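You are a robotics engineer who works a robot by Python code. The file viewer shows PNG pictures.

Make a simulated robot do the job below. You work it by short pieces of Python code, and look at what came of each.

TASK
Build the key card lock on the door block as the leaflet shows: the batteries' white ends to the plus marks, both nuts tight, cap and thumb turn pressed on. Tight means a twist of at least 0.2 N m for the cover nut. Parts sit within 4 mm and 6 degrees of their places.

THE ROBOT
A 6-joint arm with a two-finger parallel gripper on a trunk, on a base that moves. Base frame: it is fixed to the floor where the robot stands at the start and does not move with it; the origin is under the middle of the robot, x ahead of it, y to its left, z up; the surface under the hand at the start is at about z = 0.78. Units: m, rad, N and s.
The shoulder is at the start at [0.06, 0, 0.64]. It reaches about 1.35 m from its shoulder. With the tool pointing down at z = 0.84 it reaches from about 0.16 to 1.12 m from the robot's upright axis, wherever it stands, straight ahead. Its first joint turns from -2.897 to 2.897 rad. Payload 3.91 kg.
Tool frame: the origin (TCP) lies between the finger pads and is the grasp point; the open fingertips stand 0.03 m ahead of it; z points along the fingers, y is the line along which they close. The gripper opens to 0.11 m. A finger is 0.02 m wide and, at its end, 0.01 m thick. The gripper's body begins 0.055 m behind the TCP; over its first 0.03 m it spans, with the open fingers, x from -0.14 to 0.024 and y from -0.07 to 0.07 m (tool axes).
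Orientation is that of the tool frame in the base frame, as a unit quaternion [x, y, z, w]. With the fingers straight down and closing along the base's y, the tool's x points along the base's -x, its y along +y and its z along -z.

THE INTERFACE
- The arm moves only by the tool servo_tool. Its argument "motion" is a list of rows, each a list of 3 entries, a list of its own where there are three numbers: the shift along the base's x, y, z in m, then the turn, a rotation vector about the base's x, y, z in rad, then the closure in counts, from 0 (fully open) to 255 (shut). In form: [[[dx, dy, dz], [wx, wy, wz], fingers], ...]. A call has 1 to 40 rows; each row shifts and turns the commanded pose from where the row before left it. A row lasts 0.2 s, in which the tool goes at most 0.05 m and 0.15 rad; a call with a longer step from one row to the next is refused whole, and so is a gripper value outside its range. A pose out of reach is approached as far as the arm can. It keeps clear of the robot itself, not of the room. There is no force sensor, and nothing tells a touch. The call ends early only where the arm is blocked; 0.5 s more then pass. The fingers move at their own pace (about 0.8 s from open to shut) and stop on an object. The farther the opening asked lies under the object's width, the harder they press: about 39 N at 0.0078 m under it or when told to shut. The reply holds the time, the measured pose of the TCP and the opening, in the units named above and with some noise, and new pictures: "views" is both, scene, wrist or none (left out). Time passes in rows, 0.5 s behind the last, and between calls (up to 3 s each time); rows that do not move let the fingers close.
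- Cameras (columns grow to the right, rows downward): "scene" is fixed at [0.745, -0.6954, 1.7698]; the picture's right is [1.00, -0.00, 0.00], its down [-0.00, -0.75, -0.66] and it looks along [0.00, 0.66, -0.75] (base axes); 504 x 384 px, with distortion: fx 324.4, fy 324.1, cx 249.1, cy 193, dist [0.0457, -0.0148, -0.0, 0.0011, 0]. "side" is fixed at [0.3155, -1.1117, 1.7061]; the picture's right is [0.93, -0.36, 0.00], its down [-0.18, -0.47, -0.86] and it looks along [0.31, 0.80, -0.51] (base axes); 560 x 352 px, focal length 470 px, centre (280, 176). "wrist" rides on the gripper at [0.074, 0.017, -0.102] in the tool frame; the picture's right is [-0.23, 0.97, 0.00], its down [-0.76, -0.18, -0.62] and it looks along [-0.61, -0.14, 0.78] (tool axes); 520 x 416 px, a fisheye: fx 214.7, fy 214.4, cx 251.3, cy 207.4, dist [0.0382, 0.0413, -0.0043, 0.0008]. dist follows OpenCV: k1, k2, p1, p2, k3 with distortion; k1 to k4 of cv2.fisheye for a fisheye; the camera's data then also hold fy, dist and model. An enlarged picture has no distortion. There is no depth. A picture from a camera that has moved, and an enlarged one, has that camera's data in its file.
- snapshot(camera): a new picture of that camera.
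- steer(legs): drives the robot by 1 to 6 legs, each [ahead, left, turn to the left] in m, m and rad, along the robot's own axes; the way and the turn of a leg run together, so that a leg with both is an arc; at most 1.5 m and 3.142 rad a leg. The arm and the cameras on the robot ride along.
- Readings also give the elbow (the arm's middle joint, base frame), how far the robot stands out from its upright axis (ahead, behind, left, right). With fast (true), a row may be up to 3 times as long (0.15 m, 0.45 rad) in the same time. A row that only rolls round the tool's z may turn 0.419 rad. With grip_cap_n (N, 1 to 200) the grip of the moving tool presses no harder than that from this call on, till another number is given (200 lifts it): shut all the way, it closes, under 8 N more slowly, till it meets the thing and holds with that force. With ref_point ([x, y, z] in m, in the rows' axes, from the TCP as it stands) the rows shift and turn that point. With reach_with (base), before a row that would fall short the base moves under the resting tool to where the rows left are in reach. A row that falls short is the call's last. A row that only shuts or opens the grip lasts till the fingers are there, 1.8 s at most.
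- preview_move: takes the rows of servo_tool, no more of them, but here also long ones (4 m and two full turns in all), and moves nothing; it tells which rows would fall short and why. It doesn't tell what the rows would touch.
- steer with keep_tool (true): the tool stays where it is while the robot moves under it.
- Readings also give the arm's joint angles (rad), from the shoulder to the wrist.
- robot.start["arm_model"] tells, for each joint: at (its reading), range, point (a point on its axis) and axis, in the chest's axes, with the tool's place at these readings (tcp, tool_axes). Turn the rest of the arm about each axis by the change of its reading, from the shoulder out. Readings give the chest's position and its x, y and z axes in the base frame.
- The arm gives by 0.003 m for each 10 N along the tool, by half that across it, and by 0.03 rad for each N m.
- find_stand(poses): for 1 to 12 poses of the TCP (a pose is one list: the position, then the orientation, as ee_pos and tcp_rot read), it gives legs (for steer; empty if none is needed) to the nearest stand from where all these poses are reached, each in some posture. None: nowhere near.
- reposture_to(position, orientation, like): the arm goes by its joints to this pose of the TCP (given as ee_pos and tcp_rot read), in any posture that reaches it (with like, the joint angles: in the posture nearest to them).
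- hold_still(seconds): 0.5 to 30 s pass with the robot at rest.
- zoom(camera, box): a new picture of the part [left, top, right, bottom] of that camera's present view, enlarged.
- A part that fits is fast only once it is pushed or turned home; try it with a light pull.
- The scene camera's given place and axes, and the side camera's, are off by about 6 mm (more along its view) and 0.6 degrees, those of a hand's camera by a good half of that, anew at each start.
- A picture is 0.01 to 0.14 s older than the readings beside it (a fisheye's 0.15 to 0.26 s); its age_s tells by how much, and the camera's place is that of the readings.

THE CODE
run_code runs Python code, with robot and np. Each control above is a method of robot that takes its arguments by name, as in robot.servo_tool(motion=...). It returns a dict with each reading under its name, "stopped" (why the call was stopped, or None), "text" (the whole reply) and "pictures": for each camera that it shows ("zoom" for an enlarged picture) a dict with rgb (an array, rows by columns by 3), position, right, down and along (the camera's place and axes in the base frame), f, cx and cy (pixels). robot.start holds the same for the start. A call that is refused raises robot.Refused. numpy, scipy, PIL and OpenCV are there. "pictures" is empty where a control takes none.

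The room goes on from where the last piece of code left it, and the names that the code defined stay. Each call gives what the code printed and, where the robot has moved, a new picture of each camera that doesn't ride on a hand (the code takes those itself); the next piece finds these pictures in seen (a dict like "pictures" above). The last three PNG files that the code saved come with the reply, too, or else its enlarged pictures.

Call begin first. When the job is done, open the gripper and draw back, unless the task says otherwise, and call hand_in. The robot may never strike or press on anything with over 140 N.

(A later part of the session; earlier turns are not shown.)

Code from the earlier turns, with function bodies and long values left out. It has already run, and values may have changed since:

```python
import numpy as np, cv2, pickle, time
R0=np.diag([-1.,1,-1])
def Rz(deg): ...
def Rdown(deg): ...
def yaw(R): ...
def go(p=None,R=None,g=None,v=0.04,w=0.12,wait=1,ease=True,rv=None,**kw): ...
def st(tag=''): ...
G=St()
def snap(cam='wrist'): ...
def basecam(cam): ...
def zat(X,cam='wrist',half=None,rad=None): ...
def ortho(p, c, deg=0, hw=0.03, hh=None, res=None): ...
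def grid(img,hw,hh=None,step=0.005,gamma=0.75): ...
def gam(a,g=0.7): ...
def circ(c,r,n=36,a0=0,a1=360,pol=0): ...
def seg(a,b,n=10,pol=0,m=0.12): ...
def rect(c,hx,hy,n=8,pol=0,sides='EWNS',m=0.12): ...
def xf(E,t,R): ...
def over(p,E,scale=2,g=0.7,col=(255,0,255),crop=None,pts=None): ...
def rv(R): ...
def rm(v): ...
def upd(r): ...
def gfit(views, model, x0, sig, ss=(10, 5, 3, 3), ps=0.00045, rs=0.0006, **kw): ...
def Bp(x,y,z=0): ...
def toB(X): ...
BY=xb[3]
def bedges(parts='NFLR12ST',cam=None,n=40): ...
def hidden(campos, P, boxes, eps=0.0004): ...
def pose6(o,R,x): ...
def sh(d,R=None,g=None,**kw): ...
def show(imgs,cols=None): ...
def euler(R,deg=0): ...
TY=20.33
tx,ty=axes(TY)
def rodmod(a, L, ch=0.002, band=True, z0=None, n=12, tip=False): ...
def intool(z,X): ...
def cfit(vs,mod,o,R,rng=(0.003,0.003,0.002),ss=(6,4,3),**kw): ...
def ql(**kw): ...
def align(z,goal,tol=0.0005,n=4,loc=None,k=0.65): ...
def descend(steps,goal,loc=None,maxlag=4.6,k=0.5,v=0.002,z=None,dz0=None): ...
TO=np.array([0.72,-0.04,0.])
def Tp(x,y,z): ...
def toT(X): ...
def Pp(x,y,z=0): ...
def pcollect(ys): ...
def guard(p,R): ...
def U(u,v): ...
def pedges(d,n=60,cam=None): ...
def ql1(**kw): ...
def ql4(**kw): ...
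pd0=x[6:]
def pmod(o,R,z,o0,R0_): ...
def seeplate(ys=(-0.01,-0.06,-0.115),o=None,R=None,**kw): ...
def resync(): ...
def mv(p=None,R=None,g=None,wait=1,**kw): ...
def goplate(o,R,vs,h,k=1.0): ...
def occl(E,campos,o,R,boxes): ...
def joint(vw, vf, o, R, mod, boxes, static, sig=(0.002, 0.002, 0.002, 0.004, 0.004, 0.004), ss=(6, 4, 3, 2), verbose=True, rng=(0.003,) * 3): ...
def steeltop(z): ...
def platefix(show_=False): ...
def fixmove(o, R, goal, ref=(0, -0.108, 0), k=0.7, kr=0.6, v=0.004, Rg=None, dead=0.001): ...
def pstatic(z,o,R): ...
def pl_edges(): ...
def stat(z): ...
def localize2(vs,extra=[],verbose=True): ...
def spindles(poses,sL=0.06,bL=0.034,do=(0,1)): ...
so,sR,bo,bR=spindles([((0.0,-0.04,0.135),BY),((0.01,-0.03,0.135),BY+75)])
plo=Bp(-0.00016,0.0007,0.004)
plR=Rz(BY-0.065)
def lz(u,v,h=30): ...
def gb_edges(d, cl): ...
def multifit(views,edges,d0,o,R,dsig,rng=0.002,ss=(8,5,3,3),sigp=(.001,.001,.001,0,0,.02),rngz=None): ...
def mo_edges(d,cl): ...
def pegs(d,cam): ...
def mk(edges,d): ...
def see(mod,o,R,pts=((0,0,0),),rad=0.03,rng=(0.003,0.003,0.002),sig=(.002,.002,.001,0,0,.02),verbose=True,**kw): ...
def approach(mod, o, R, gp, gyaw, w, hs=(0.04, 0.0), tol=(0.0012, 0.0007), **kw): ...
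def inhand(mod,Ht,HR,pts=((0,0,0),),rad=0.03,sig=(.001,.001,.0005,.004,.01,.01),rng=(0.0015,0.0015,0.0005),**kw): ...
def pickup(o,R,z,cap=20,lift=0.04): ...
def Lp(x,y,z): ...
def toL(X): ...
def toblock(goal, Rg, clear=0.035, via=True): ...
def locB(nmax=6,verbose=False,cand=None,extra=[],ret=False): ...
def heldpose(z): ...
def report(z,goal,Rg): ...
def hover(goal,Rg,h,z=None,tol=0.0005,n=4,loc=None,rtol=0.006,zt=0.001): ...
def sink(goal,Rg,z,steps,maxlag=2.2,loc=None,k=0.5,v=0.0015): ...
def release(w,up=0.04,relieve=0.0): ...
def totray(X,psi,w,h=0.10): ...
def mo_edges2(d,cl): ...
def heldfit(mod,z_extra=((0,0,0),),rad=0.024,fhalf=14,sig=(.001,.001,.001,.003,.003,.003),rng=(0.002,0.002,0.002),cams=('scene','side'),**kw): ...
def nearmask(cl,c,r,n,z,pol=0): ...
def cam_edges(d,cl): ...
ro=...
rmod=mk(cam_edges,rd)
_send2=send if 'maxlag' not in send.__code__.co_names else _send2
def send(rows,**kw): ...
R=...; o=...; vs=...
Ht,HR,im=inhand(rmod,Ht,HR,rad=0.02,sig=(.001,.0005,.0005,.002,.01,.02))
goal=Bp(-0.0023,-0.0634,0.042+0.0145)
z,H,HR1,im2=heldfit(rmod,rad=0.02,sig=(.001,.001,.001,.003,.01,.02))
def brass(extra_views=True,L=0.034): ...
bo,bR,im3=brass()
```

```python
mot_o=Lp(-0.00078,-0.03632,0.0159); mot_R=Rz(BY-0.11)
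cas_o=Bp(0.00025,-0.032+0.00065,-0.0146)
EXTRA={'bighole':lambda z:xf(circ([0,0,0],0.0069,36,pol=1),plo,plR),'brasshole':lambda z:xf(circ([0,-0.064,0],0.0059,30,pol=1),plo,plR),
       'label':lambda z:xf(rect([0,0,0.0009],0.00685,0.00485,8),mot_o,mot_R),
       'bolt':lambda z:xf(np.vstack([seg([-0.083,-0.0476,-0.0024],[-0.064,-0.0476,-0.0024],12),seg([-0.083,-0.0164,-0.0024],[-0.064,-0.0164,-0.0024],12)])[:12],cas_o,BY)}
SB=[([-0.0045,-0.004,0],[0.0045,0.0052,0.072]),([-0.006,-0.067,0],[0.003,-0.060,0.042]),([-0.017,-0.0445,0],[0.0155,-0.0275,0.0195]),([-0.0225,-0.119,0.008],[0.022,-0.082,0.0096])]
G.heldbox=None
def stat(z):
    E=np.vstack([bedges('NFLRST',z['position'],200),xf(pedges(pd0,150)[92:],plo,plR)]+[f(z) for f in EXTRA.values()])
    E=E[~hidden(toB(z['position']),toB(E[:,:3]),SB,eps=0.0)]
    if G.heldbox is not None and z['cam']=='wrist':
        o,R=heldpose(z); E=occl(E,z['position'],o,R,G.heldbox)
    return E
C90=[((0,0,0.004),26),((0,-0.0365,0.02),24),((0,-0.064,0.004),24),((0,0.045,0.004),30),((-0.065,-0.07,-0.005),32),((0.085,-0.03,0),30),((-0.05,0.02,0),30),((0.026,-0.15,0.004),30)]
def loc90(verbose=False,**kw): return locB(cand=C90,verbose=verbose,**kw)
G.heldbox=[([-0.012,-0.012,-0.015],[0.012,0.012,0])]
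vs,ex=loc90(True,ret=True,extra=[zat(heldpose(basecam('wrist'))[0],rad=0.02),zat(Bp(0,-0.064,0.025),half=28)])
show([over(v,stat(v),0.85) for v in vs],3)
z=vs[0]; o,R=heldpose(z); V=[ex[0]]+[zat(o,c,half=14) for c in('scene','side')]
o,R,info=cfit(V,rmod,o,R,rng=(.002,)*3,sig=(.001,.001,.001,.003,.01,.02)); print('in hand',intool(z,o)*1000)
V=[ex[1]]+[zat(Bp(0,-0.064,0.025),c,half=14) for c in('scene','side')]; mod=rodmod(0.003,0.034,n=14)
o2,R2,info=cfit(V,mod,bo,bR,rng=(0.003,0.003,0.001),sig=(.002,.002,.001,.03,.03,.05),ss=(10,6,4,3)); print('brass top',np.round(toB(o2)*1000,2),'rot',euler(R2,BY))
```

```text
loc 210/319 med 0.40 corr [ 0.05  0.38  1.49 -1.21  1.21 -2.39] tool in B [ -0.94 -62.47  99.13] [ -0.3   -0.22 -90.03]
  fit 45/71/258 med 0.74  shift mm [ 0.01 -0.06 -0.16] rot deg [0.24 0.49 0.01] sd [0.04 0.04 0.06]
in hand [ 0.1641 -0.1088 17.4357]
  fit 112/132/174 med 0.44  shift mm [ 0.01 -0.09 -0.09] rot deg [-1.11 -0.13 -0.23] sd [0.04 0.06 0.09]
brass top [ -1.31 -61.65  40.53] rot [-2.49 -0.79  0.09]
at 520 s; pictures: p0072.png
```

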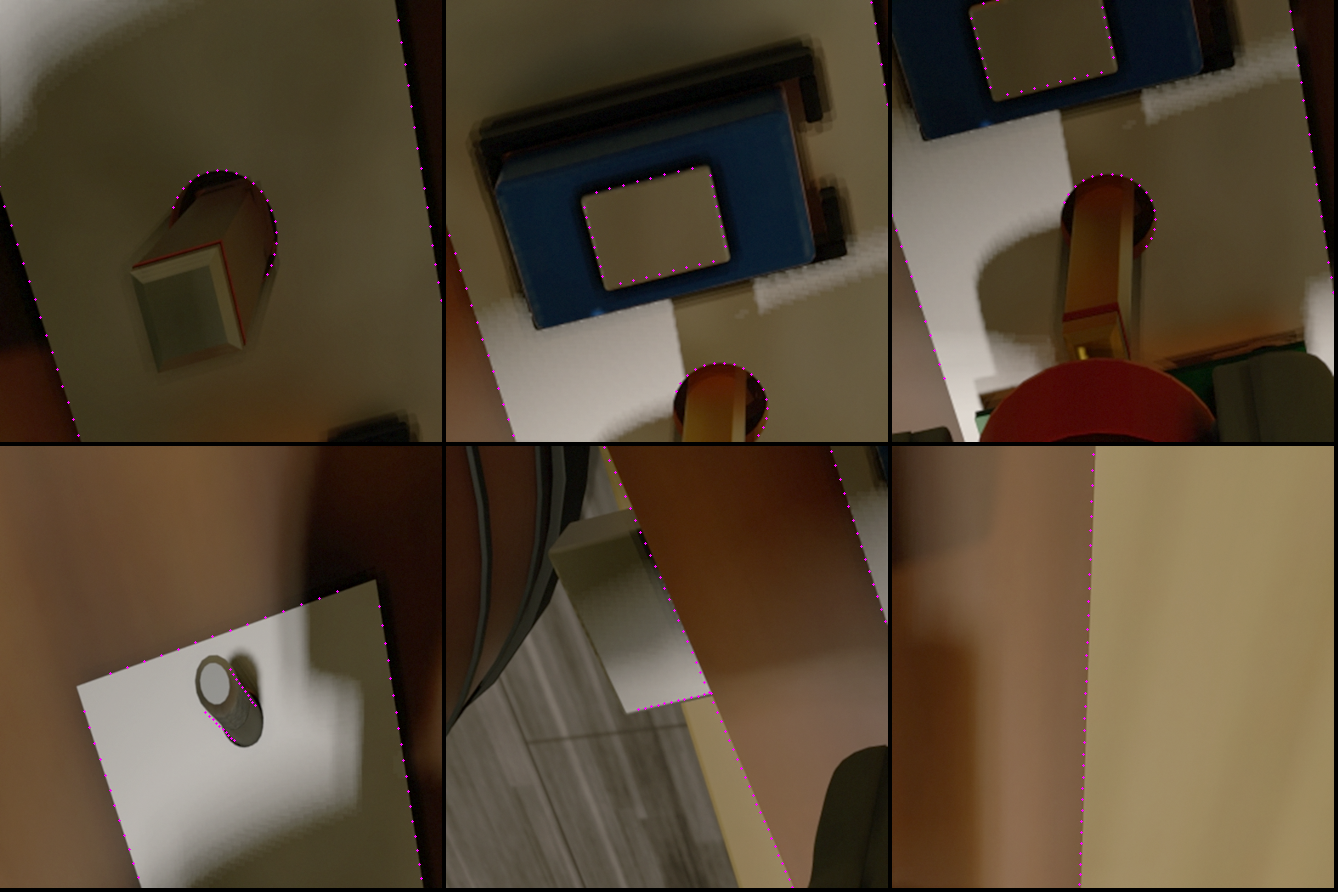

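```python
def refit_plate(vs,verbose=True):
    global plo,plR,mot_o
    vf=[zat(Bp(0,y,0.004),c,half=24) for c,y in(('scene',-0.235),('side',0.03),('side',-0.235))]; V=list(vs)+vf
    E0=[]
    for z in V:
        Ep=np.vstack([pedges(pd0,150)[92:],circ([0,0,0],0.0069,36,pol=1)[:36*('bighole' in EXTRA)],circ([0,-0.064,0],0.0059,30,pol=1)[:30*('brasshole' in EXTRA)]])
        W=xf(Ep,plo,plR); keep=~hidden(toB(z['position']),toB(W[:,:3]),SB,eps=0.0)
        Eb=bedges('NFLRST',z['position'],200) if z['cam']=='wrist' else np.zeros((0,7))
        E0.append((Ep[keep],Eb))
    x,info=gfit(V,lambda x,k:np.vstack([xf(E0[k][0],*pose6(plo,plR,x)),E0[k][1]]),np.zeros(6),(.0005,.0005,0,0,0,.003),ss=(6,4,3,2),verbose=verbose)
    m_=toL(mot_o); plo,plR=pose6(plo,plR,x); mot_o=Lp(*m_); print('plate now',np.round(toB(plo)*1000,2),euler(plR,BY),'stud2 hole',np.round(toB(Lp(0,-0.256,0))*1000,2))
refit_plate(vs)
z=loc90(True)
Ht=np.array([0.0002,-0.0001,0.0173]); HR=rm([0,0,rv(HR@Rdown(-90))[2]])@Rdown(-90).T; print(euler(HR@Rdown(-90)))
bo=Bp(-0.00235,-0.0634,0.042); bR=Rz(BY)@rm(np.radians([-0.1,-1.63,0.2]))
goal=bo+[0,0,0.014]
z=hover(goal,Rz(BY),0.003,z=z,loc=loc90,tol=0.0005)
show([gam(zat(goal,c,half=12)['rgb']) for c in('scene','side')])
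```

```text
fit inl 664/684/7026 med 0.18 px
plate now [-0.47  0.61  4.  ] [0.   0.   0.02] stud2 hole [  -0.4  -255.39    4.  ]
  loc 276/322 med 0.21 corr [-0.21  0.16  1.58 -0.54  0.24 -1.51] tool in B [ -1.27 -62.55  99.22] [ -0.24  -0.26 -89.98]
[0.   0.   0.16]
   part-goal [ 0.99  0.96 25.92] rot [-0.32 -0.02 -0.14] lag 3.7
   part-goal [-0.44  0.89  2.92] rot [-0.29 -0.05 -0.14] lag 3.6
   part-goal [0.32 0.63 1.97] rot [-0.3  -0.05 -0.14] lag 2.6
   part-goal [0.38 0.51 2.51] rot [-0.33 -0.05 -0.14] lag 2.5
   part-goal [-0.09 -0.32  3.63] rot [-0.29 -0.04 -0.13] lag 3.4
at 524 s; pictures: scene, side, p0073.png
```

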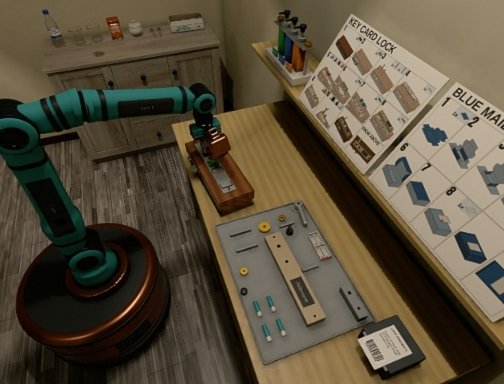

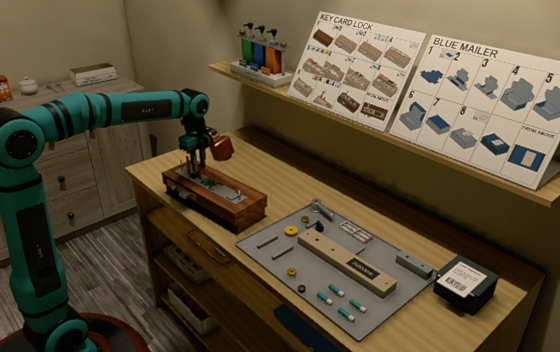

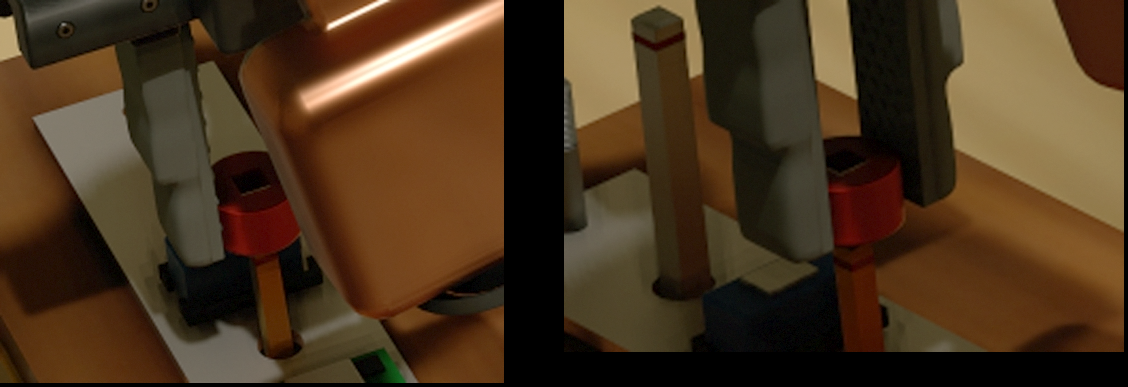

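```python
z=sink(goal,Rz(BY),z,[0.005,0.005],loc=loc90)
o,R=heldpose(z)
if (o-goal)[2]<-0.005:
    goal=Bp(-0.0004,-0.0634,0.018)
    z=sink(goal,Rz(BY),z,[0.006,0.008,0.008,0.006],loc=loc90,v=0.003)
show([gam(zat(goal,c,half=12)['rgb']) for c in('scene','side')]+[gam(zat(heldpose(z)[0],rad=0.025)['rgb'],.5)])
```

```text
part-goal [ 0.23 -1.11 -1.04] rot [-0.29 -0.09 -0.13] lag 3.7
   part-goal [-0.56  0.09 -6.55] rot [-0.3  -0.06 -0.13] lag 3.2
   part-goal [-1.31  0.28 25.28] rot [-0.3  -0.02 -0.13] lag 3.0
   part-goal [-0.45  0.65 17.74] rot [-0.33 -0.15 -0.14] lag 3.5
   part-goal [ 0.01 -0.06 10.12] rot [-0.34 -0.11 -0.13] lag 3.8
   part-goal [0.57 0.37 3.49] rot [-0.35 -0.11 -0.1 ] lag 3.2
at 532 s; pictures: scene, side, p0074.png
```

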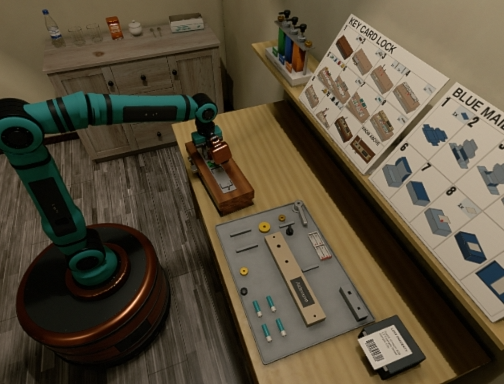

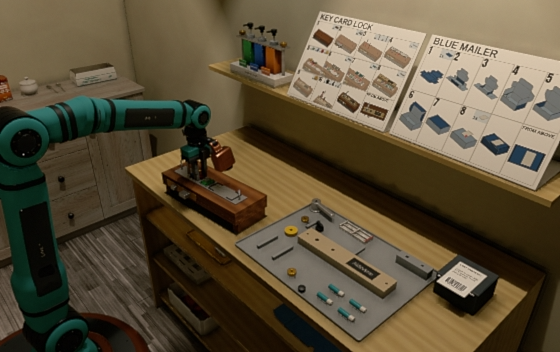

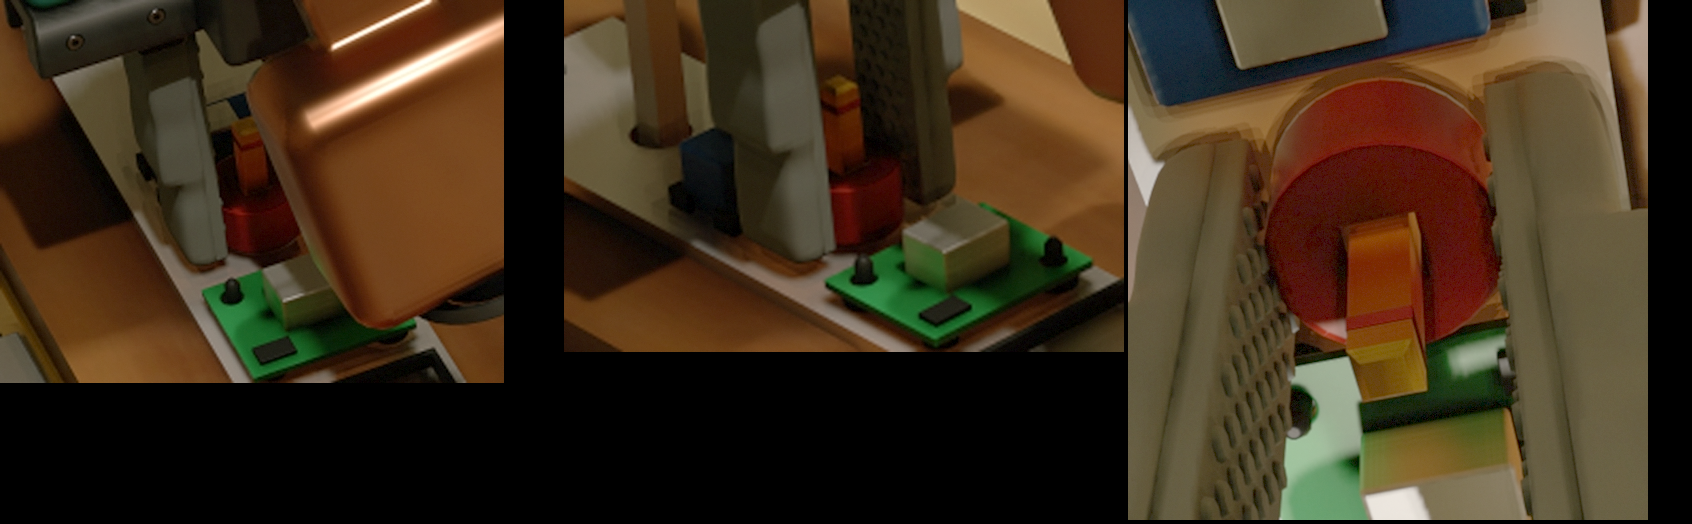

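```python
z=sink(goal,Rz(BY),z,[0.0025,0.001],loc=loc90)
release(0.034,up=0.05); G.heldbox=None
del EXTRA['brasshole']; SB.append(([-0.0125,-0.076,0],[0.012,-0.051,0.018]))
vs,ex=loc90(ret=True,extra=[zat(goal,rad=0.025)]); V=ex+[zat(goal,c,half=12) for c in('scene','side')]
rd=np.array([12,14,3.8])/1000; rmod=mk(cam_edges,rd)
o,R,info=cfit(V,rmod,goal,Rz(BY),rng=(.002,.002,.002),sig=(.001,.001,.001,.02,.02,.05)); print('red placed',np.round(toB(o)*1000,2),euler(R,BY)); red_o=o
ims=[over(v,rmod(o,R,v,o,R),0.8) for v in V]
YC=np.array([0.7880,0.0005,0.795])
totray(YC-0.05*ty,TY-92,0.052,h=0.10); upd(robot.hold_still(seconds=0.5)); YV=[zat(YC,rad=0.03)]
mv(YC+[0,0,0.065],TY-92,wait=2); YV.append(zat(YC,rad=0.03)); w0=snap()
show(ims+[grid(ortho(YV[0],YC,TY,0.025)[0],0.025)[::2,::2],gam(YV[1]['rgb']),gam(w0['rgb'])],3)
```

```text
part-goal [-1.08 -0.19  1.77] rot [-0.36 -0.15 -0.09] lag 4.0
   part-goal [-0.97  0.02  0.25] rot [-0.34  0.1  -0.07] lag 3.5
  fit 96/160/258 med 0.74  shift mm [-0.12  0.23  0.29] rot deg [-1.16 -0.33  0.21] sd [0.03 0.04 0.06]
red placed [ -1.18 -63.03  18.29] [-1.18  0.23  0.21]
at 547 s; pictures: scene, side, p0075.png
```

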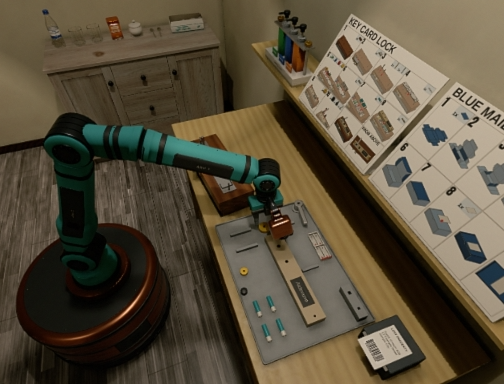

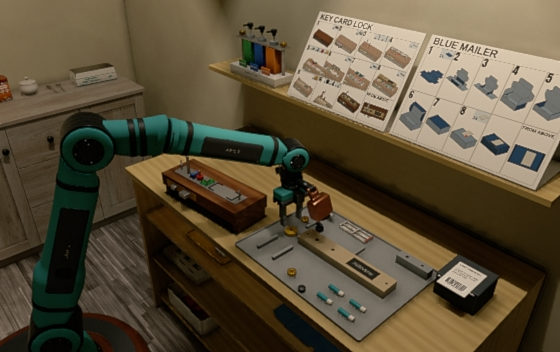

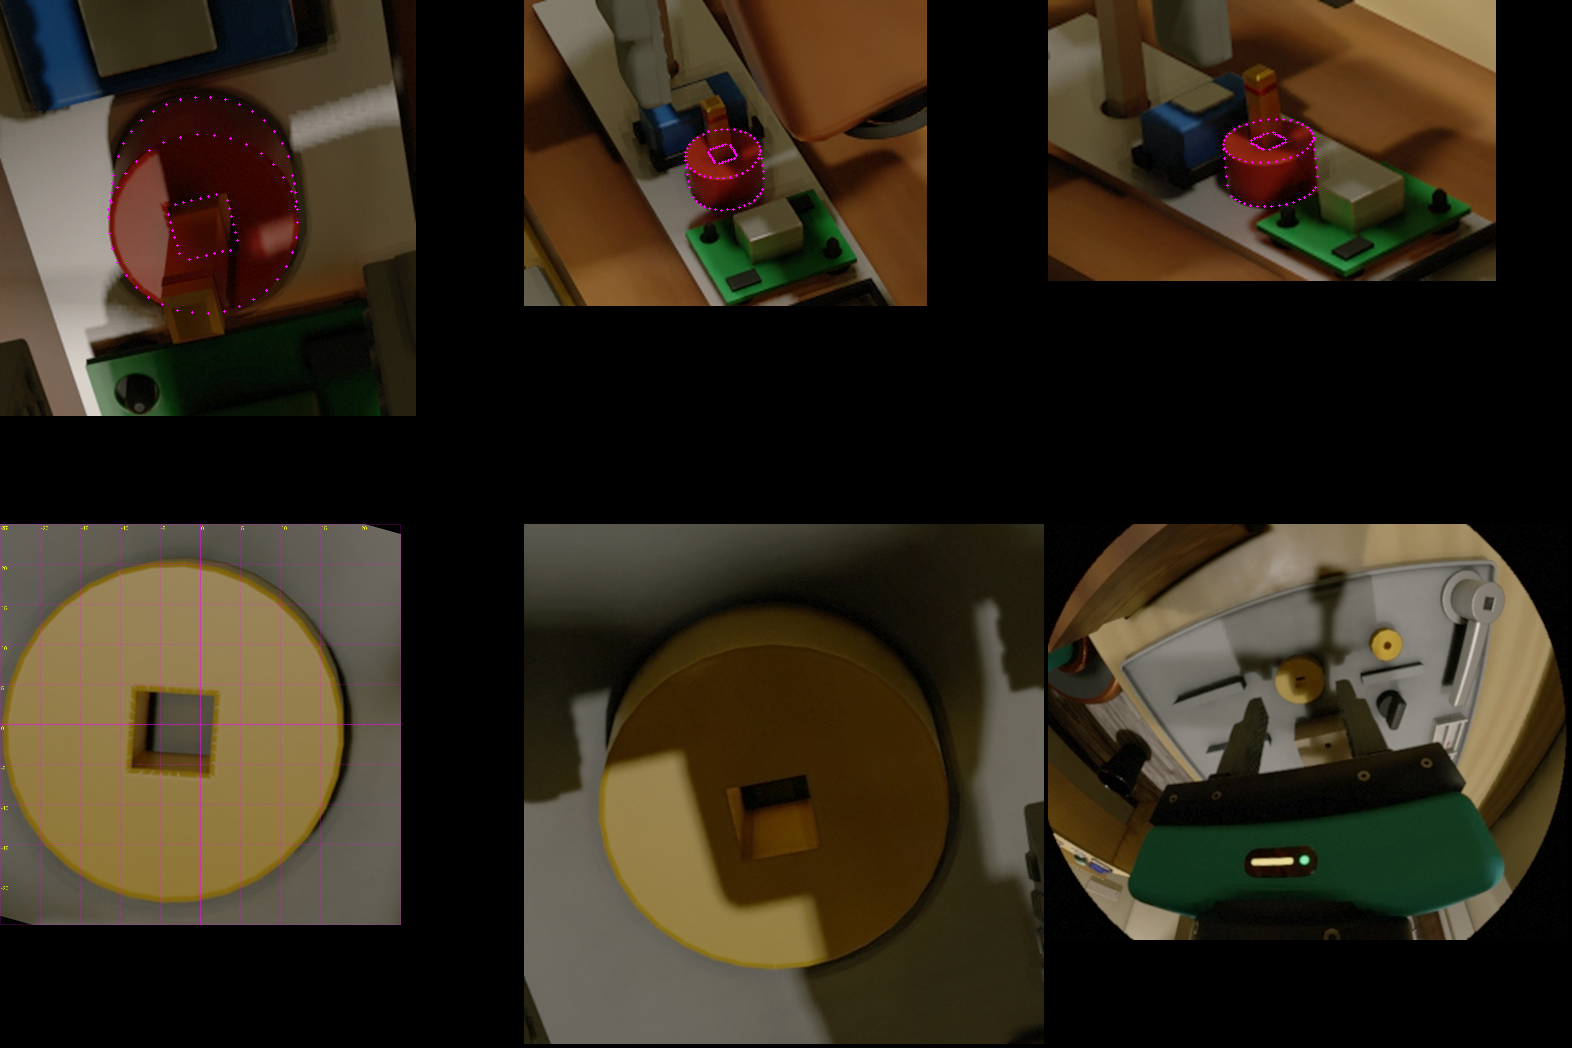

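```python
yd0=np.array([21,12,4.8])/1000
yo,yR,yd,im=multifit(YV,cam_edges,yd0,YC-0.0034*tx-0.0009*ty,Rz(TY-3.3),[.0003,.002,.0003],sigp=(.001,.001,.001,0,0,.05))
ymod=mk(cam_edges,yd0)
o,R,vs,e=approach(ymod,yo,yR,(0,0,0.0205),-90,0.051,hs=(0.03,0.01,0.0),rad=0.028,sig=(.002,.002,.001,0,0,.01))
im.append(over(vs[0],ymod(o,R,vs[0],o,R),0.85))
if abs(e[1])<0.0015 and abs(e[2])<0.0015:
    Ht,HR=pickup(o,R,vs[0],cap=12); Ht[1]=0
    Ht,HR,im2=inhand(ymod,Ht,HR,rad=0.028,sig=(.001,.0005,.0005,.002,.005,.02)); im+=im2
    toblock(so+[0,0,0.012],Rz(BY),clear=0.025)
show(im)
```

```text
t [-0.    0.25 -0.5 ]
  t [-1.5 -0.  -1. ]
fit inl 110/146/146 med 0.40 px
[ 0.7851 -0.0014  0.7953] [ 0.    0.   -3.85] [21.13 13.28  4.88] [0.11 0.22 0.04]
  fit 73/84/86 med 0.33  shift mm [ 0.08 -0.09 -0.17] rot deg [ 0.    0.   -0.22] sd [0.02 0.07 0.15]
   grasp err (tool axes) [  2.31  -1.27 -27.91] yaw 0.1
  fit 72/81/86 med 0.41  shift mm [-0.1   0.59  0.96] rot deg [0.   0.   0.02] sd [0.02 0.07 0.13]
   grasp err (tool axes) [ 0.05 -0.8  -8.11] yaw 0.06
  fit 74/85/86 med 0.34  shift mm [-0.05  0.07  0.19] rot deg [ 0.    0.   -0.02] sd [0.02 0.07 0.12]
   grasp err (tool axes) [-0.22  0.6   0.47] yaw 0.04
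gripped w 0.0412
lifted w 0.0412
  fit 52/59/86 med 0.27  shift mm [-0.21 -0.07  0.36] rot deg [-0.03  0.05  0.1 ] sd [0.1  0.04 0.18]
   in hand [ 1.06 -0.07 19.89] turned [-0.03  0.05  0.1 ]
at 564 s; pictures: scene, side, p0076.png
```

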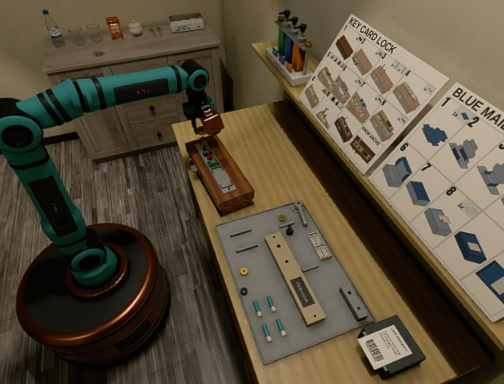

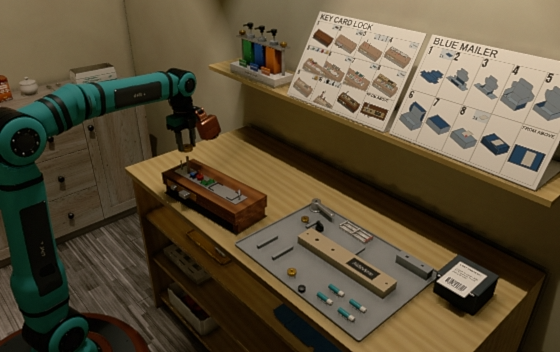

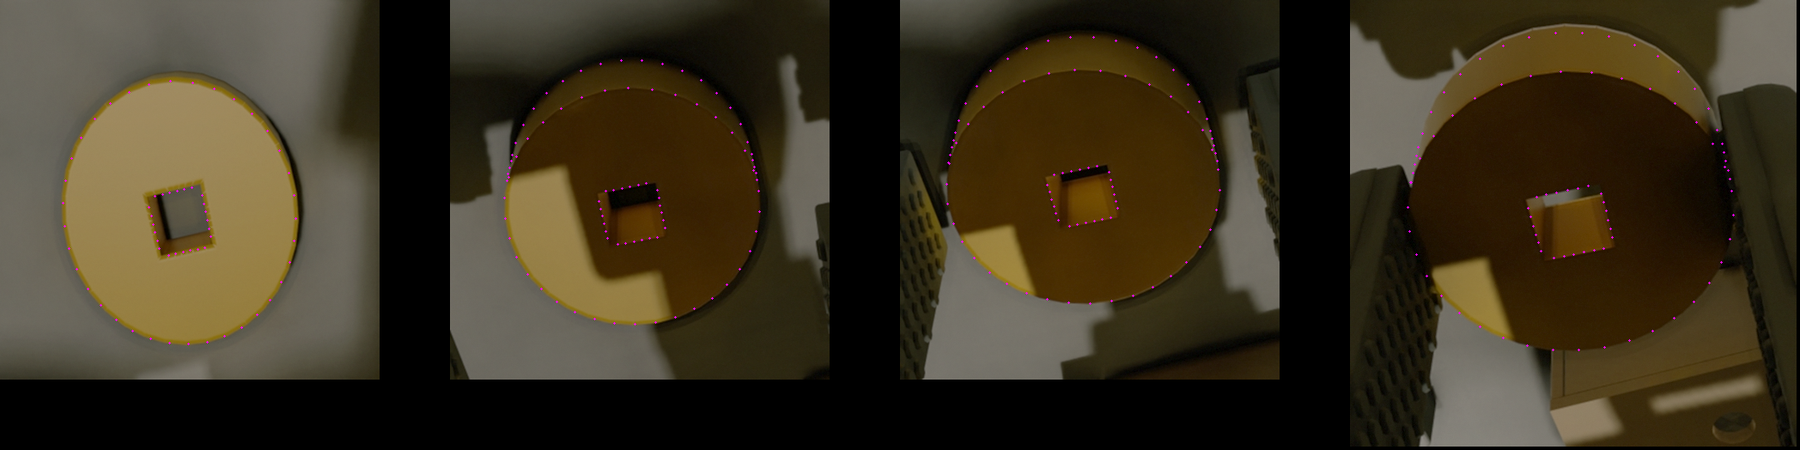

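```python
yd0=np.array([21,14,4.8])/1000; ymod=mk(cam_edges,yd0); G.heldbox=[([-0.021,-0.021,-0.014],[0.021,0.021,0])]
C0=[((0,0.045,0.004),30),((-0.06,0.082,0),30),((0.085,0.082,0),30),((0,0.005,0.004),26),((-0.065,-0.07,-0.005),32),((0.085,-0.03,0),30)]
def loc0(verbose=False,**kw): return locB(cand=C0,verbose=verbose,**kw)
def pair(mod,loc,rad,rod,ro,rR,rpt,hsig=(.001,.001,.001,.003,.01,.02),fh=14):
    vs,ex=loc(True,ret=True,extra=[zat(heldpose(basecam('wrist'))[0],rad=rad),zat(rpt,half=34)])
    z=vs[0]; o,R=heldpose(z); V=[ex[0]]+[zat(o,c,half=fh) for c in('scene','side')]
    o,R,info=cfit(V,mod,o,R,rng=(.002,)*3,sig=hsig); H=intool(z,o); print('in hand',np.round(H*1000,2),np.round(np.degrees(rv(z['tRe'].T@R@HR.T)),2)); im=[over(v,mod(o,R,v,o,R),1) for v in V]
    V=[ex[1]]+[zat(rpt,c,half=20) for c in('scene','side')]
    o2,R2,info=cfit(V,rod,ro,rR,rng=(0.004,0.004,0),sig=(.002,.002,0,.03,.03,.05),ss=(10,6,4,3)); print('rod top',np.round(toB(o2)*1000,2),'rot',euler(R2,BY))
    show(im+[over(v,rod(o2,R2,v,o2,R2),1) for v in V],3); return z,H,z['tRe'].T@R,o2,R2
so=Bp(0.00015,0.0007,0.072); sR=Rz(BY)
z,H,HR1,so,sR=pair(ymod,loc0,0.028,rodmod(0.004,0.06,n=16),so,sR,Bp(0,0,0.04))
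```

```text
loc 226/265 med 0.16 corr [ 0.51  0.35  0.13  0.23  0.42 -1.17] tool in B [  1.8   -1.59 129.34] [  0.13   0.05 -90.06]
  fit 91/128/258 med 0.45  shift mm [-0.01 -0.07  0.09] rot deg [-0.01 -0.02 -0.11] sd [0.03 0.03 0.04]
in hand [ 1.   -0.11 20.04] [-0.02 -0.02  0.11]
  fit 110/119/192 med 0.20  shift mm [ 0.09 -0.34  0.  ] rot deg [ 0.29 -0.02  0.2 ] sd [0.07 0.16 0.  ]
rod top [ 0.19  0.58 72.  ] rot [ 0.25 -0.15  0.2 ]
at 564 s; pictures: p0077.png
```

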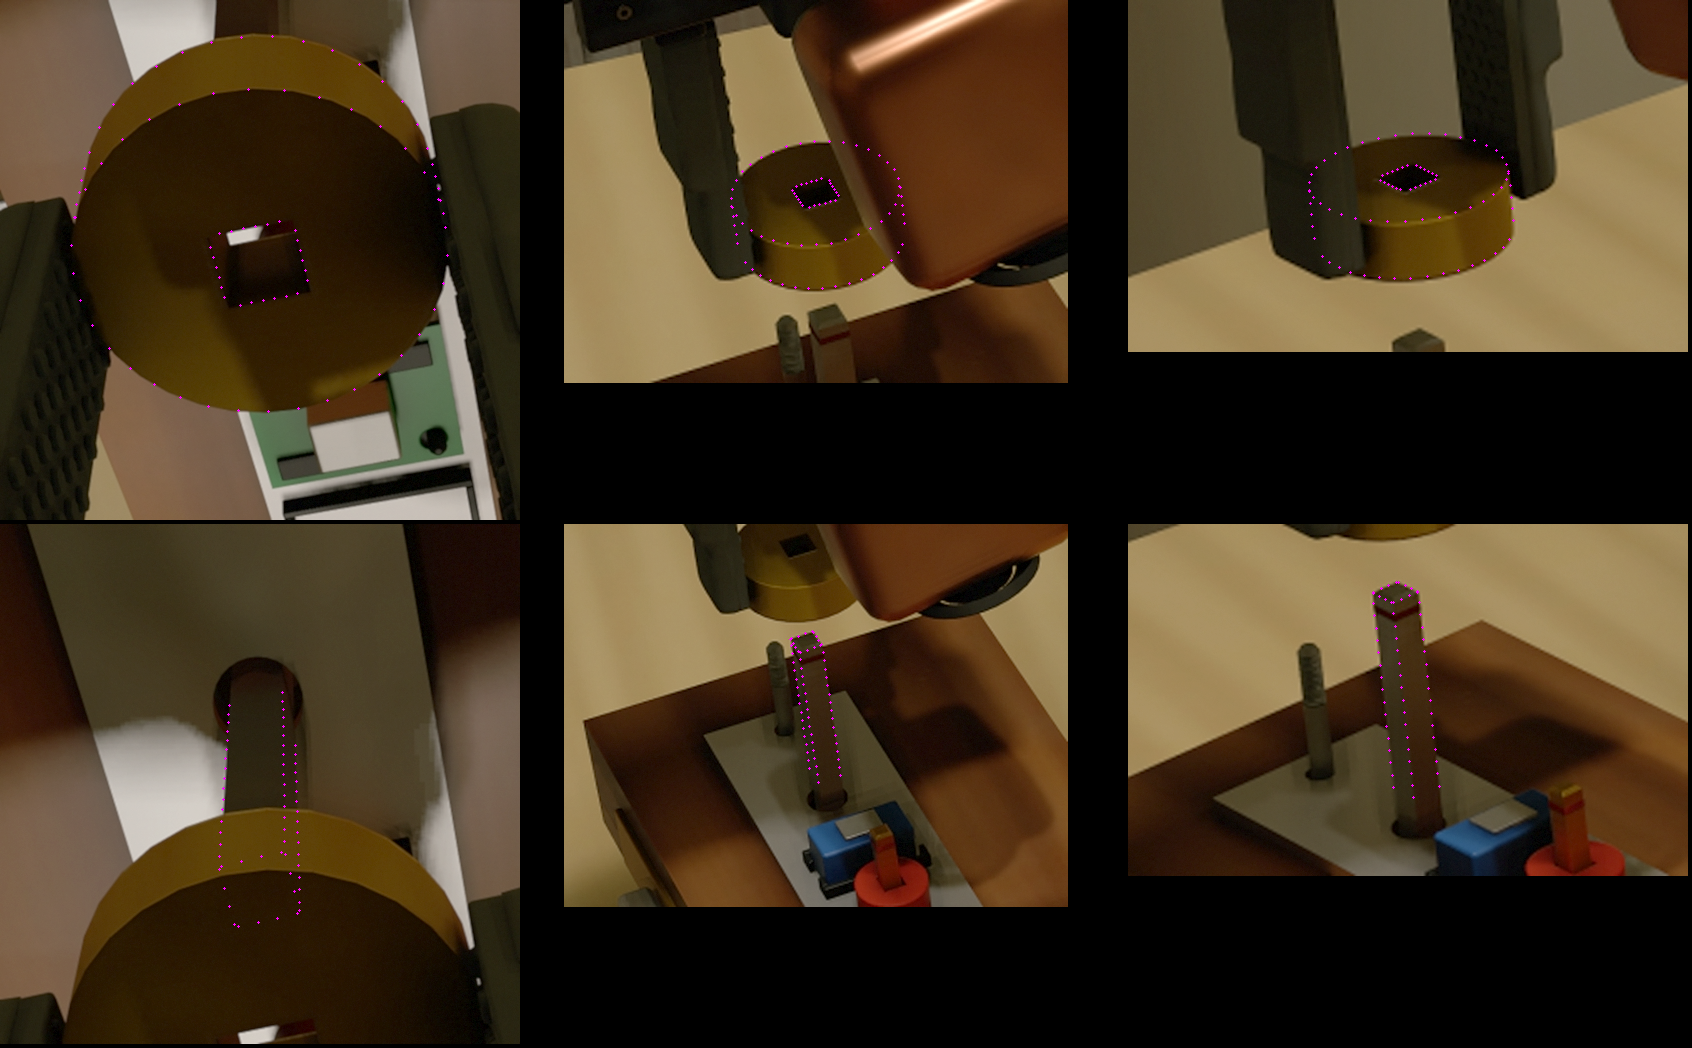

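```python
Ht=H.copy(); HR=rm([0,0,rv(HR1@Rdown(-90))[2]])@Rdown(-90).T
goal=so+[0,0,0.014]
z=hover(goal,Rz(BY),0.003,z=z,loc=loc0,tol=0.0006)
z=sink(goal,Rz(BY),z,[0.006,0.006],loc=loc0)
o,R=heldpose(z)
if (o-goal)[2]<-0.006:
    goal=Bp(0.0002,0.0007,0.018)
    z=sink(goal,Rz(BY),z,[0.01,0.012,0.012,0.01,0.008],loc=loc0,v=0.003)
show([gam(zat(goal,c,half=14)['rgb']) for c in('scene','side')])
```

```text
part-goal [ 1.52 -1.12 23.3 ] rot [ 0.12 -0.05 -0.31] lag 2.3
   part-goal [0.79 0.15 3.94] rot [ 0.01 -0.02 -0.33] lag 3.2
   part-goal [ 0.56 -0.04  3.91] rot [0.   0.02 0.2 ] lag 3.8
   part-goal [ 0.69  0.35 -2.19] rot [ 0.02 -0.06  0.22] lag 3.7
   part-goal [-1.29 -0.45 -9.36] rot [-0.05 -0.01  0.2 ] lag 2.5
   part-goal [ 0.85 -0.73 49.24] rot [ 0.02 -0.01  0.21] lag 3.1
   part-goal [ 0.66  0.21 37.69] rot [0.   0.01 0.2 ] lag 3.6
   part-goal [-0.81 -0.42 26.96] rot [ 0.05 -0.08  0.2 ] lag 4.8
   stopped: lag
at 574 s; pictures: scene, side, p0078.png
```

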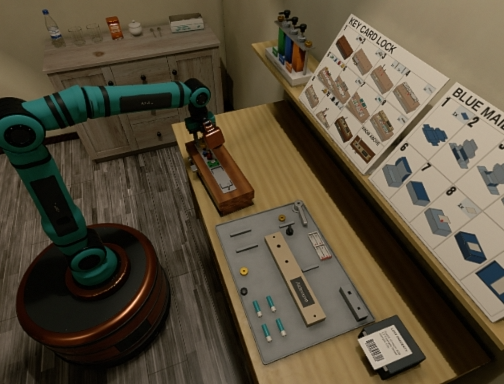

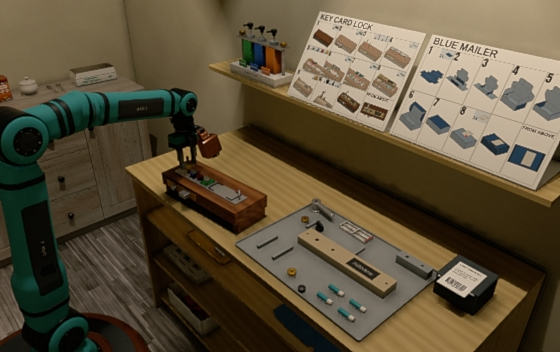

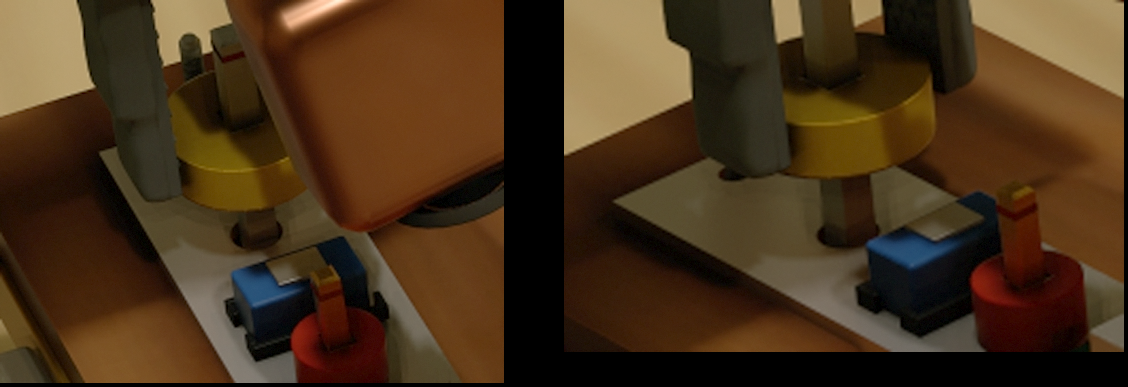

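```python
z=sink(goal,Rz(BY),z,[0.005,0.006,0.006,0.005],loc=loc0,v=0.002,maxlag=1.8)
h=(heldpose(z)[0]-goal)[2]; print(h)
if h<0.006: z=sink(goal,Rz(BY),z,[h-0.0008,0.001],loc=loc0)
h=(heldpose(z)[0]-goal)[2]
if h<0.0012:
    release(0.052,up=0.06); G.heldbox=None; del EXTRA['bighole']; SB.append(([-0.021,-0.0205,0],[0.0212,0.0217,0.018]))
    vs,ex=loc0(ret=True,extra=[zat(goal,rad=0.03)]); V=ex+[zat(goal,c,half=14) for c in('scene','side')]
    o,R,info=cfit(V,ymod,goal,Rz(BY),rng=(.002,.002,.002),sig=(.001,.001,.001,.02,.02,.05)); print('yellow placed',np.round(toB(o)*1000,2),euler(R,BY)); yel_o=o
    show([over(v,ymod(o,R,v,o,R),1) for v in V])
```

```text
part-goal [-0.82  0.46 20.83] rot [-0.03 -0.    0.2 ] lag 3.7
   part-goal [ 0.43 -0.85 13.9 ] rot [-0.   -0.01  0.2 ] lag 2.8
   part-goal [-0.39  0.2   8.79] rot [ 0.   -0.04  0.18] lag 3.7
   part-goal [0.72 0.44 3.14] rot [-0.04  0.02  0.2 ] lag 3.0
0.003137174617592664
   part-goal [-0.38 -0.96  0.36] rot [ 0.01 -0.01  0.19] lag 2.6
   part-goal [-0.51 -1.    0.41] rot [-0.08 -0.02  0.17] lag 3.6
  fit 132/203/258 med 0.63  shift mm [0.03 0.19 0.03] rot deg [ 0.44 -0.45 -1.08] sd [0.03 0.04 0.05]
yellow placed [-0.14 -0.04 18.28] [ 0.19 -0.6  -1.08]
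at 586 s; pictures: scene, side, p0079.png
```

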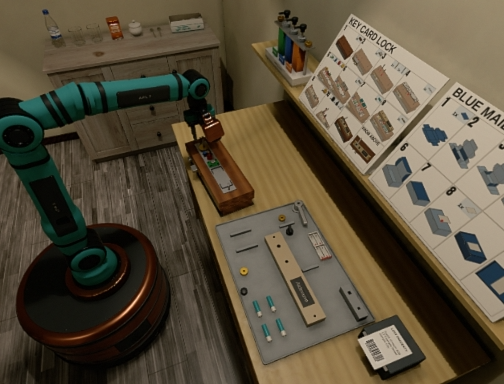

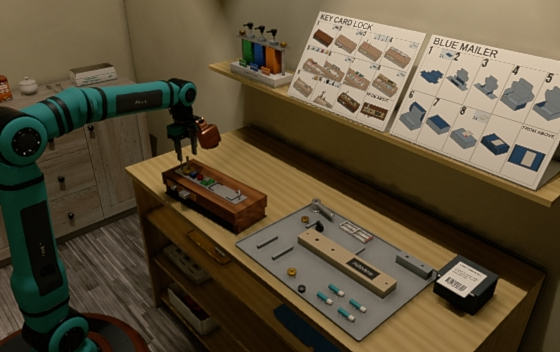

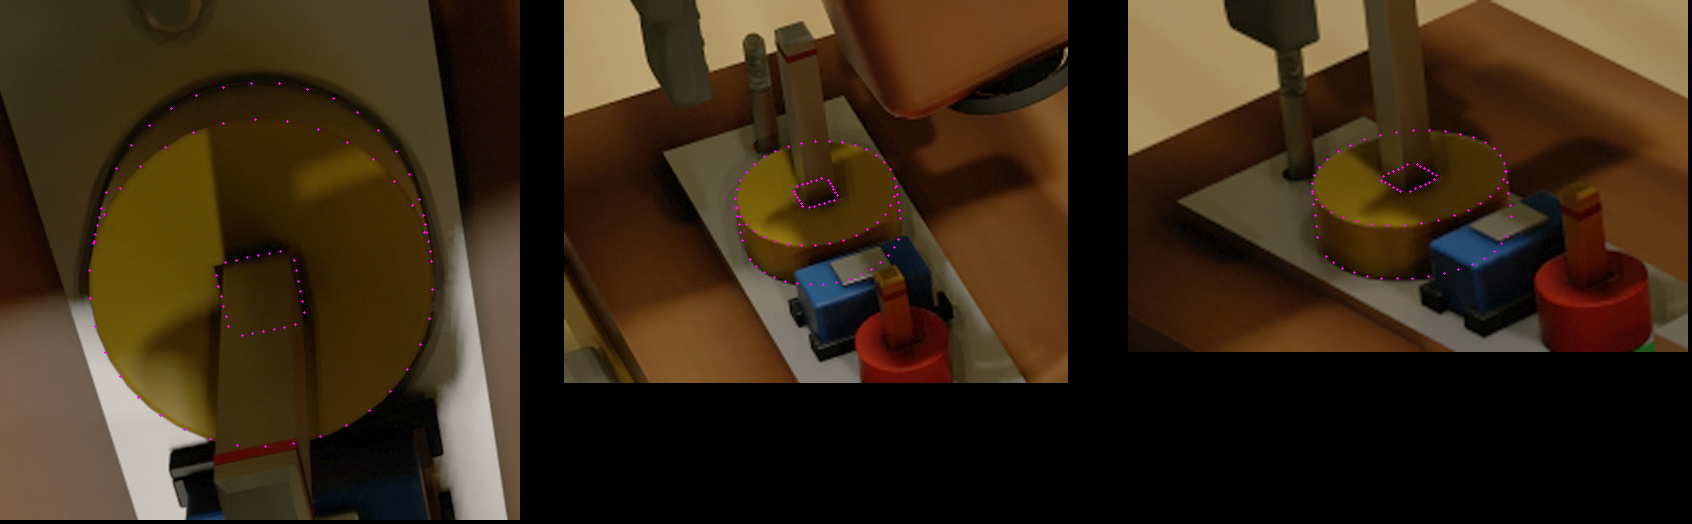

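```python
import inspect,os,glob
print(os.listdir('.'))
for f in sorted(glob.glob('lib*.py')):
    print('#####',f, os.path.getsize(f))
st()
```

```text
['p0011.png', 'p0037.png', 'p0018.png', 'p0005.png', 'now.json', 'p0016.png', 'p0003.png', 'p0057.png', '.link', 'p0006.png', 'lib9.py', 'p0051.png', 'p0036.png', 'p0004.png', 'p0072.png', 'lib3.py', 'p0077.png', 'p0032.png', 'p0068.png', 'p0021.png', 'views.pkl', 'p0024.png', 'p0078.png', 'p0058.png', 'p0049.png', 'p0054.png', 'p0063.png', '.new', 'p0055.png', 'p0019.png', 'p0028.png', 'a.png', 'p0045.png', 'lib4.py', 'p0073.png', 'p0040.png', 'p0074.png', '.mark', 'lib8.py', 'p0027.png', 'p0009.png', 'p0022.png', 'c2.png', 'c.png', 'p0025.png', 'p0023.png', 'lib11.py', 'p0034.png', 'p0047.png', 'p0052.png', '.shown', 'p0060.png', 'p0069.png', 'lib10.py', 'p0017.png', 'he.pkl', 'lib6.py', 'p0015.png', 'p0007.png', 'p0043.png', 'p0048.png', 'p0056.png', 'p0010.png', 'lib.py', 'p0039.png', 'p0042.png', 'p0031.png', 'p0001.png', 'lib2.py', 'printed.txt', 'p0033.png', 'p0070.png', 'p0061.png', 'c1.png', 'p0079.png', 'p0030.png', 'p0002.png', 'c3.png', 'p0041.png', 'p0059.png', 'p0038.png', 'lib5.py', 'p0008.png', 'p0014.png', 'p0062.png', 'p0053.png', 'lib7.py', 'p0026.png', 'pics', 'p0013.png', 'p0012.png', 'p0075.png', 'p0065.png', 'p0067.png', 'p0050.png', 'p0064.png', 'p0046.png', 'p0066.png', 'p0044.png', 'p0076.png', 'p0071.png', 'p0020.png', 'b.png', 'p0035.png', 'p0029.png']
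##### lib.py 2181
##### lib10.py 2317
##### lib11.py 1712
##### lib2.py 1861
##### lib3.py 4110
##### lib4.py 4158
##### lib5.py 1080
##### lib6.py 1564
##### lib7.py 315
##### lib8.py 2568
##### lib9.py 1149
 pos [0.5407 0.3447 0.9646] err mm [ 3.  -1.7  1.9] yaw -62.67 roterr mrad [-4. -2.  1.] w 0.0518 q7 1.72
at 586 s; pictures: none, as the robot has not moved
```

```python
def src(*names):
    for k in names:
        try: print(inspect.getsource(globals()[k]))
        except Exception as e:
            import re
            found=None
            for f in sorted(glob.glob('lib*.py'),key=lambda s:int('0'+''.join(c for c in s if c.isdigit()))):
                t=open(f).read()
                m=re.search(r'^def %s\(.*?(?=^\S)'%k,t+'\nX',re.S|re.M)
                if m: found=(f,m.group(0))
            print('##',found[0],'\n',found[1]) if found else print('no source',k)
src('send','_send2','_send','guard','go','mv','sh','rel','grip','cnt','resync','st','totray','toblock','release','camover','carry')
```

```text
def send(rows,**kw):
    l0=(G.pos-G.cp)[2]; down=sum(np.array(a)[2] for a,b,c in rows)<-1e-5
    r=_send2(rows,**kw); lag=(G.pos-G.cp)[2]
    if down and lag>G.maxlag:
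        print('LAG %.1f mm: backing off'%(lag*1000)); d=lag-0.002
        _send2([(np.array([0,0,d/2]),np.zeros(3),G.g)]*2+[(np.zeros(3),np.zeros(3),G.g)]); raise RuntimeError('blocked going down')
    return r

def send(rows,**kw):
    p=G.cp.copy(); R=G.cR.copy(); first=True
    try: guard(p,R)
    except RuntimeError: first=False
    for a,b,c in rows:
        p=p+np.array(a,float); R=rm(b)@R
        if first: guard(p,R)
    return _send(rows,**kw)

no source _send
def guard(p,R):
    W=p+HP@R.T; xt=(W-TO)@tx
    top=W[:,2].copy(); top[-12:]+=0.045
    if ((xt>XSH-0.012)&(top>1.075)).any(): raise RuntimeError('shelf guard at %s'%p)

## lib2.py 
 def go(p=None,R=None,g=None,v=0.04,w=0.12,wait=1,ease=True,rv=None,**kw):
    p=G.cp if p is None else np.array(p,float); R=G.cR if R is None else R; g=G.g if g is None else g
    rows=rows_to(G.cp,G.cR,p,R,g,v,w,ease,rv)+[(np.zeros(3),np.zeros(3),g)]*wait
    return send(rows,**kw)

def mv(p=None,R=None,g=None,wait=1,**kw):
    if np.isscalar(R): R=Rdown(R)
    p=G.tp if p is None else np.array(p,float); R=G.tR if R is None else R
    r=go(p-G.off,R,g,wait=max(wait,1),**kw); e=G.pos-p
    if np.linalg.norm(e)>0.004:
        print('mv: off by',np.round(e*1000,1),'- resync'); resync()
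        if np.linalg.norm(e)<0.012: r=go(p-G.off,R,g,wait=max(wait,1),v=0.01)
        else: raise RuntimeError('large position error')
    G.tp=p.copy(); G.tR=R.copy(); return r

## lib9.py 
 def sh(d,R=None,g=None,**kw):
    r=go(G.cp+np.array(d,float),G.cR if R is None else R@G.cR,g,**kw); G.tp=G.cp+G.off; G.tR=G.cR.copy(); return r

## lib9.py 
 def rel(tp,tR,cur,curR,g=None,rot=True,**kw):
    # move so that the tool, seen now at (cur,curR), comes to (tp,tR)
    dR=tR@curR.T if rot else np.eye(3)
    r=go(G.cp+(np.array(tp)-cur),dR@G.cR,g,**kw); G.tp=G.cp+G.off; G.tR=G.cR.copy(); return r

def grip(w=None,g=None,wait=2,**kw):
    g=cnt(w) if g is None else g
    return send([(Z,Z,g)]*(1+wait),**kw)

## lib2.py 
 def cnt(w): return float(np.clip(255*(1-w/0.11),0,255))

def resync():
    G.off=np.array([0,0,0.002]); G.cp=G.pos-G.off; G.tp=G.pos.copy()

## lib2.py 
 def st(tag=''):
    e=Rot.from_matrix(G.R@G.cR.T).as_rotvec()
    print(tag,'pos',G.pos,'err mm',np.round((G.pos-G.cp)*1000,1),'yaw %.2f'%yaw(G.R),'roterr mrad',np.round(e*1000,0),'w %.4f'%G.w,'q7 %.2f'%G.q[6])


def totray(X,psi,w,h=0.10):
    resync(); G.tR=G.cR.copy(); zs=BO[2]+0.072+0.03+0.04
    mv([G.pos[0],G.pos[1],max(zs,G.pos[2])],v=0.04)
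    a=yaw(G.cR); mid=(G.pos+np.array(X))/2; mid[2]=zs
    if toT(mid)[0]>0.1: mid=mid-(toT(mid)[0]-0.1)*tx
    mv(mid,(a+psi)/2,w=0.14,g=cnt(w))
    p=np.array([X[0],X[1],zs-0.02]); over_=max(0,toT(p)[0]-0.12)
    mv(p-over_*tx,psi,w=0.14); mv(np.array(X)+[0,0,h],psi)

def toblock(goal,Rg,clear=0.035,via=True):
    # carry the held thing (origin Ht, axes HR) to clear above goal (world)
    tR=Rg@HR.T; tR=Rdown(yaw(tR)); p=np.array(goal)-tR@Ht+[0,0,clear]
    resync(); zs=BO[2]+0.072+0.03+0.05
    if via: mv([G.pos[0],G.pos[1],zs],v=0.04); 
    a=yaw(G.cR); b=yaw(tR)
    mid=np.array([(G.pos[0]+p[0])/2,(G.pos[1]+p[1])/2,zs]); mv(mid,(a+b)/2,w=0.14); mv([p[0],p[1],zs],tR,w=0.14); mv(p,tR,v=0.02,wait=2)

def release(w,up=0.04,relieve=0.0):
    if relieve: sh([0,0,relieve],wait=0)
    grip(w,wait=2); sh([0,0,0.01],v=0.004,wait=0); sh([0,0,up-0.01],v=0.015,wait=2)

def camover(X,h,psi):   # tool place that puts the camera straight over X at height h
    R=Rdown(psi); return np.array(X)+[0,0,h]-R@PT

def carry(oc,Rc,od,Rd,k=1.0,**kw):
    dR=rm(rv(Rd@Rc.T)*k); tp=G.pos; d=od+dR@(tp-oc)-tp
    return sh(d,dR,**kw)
at 586 s; pictures: none, as the robot has not moved
```

```python
s=snap('scene'); d=snap('side')
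z1=zat(Tp(0.15,-0.14,0.003),'scene',half=75); z2=zat(Tp(0.15,-0.14,0.003),'side',half=75)
z3=zat(Bp(0,-0.12,0.0),'scene',half=55); z4=zat(Bp(0,-0.12,0.0),'side',half=55)
print(TO, z1['rgb'].shape)
show([over(z1,None,1.5),over(z2,None,1.5),over(z3,None,1.5),over(z4,None,1.5)],2)
```

```text
[ 0.72 -0.04  0.  ] (383, 504, 3)
at 586 s; pictures: p0080.png
```

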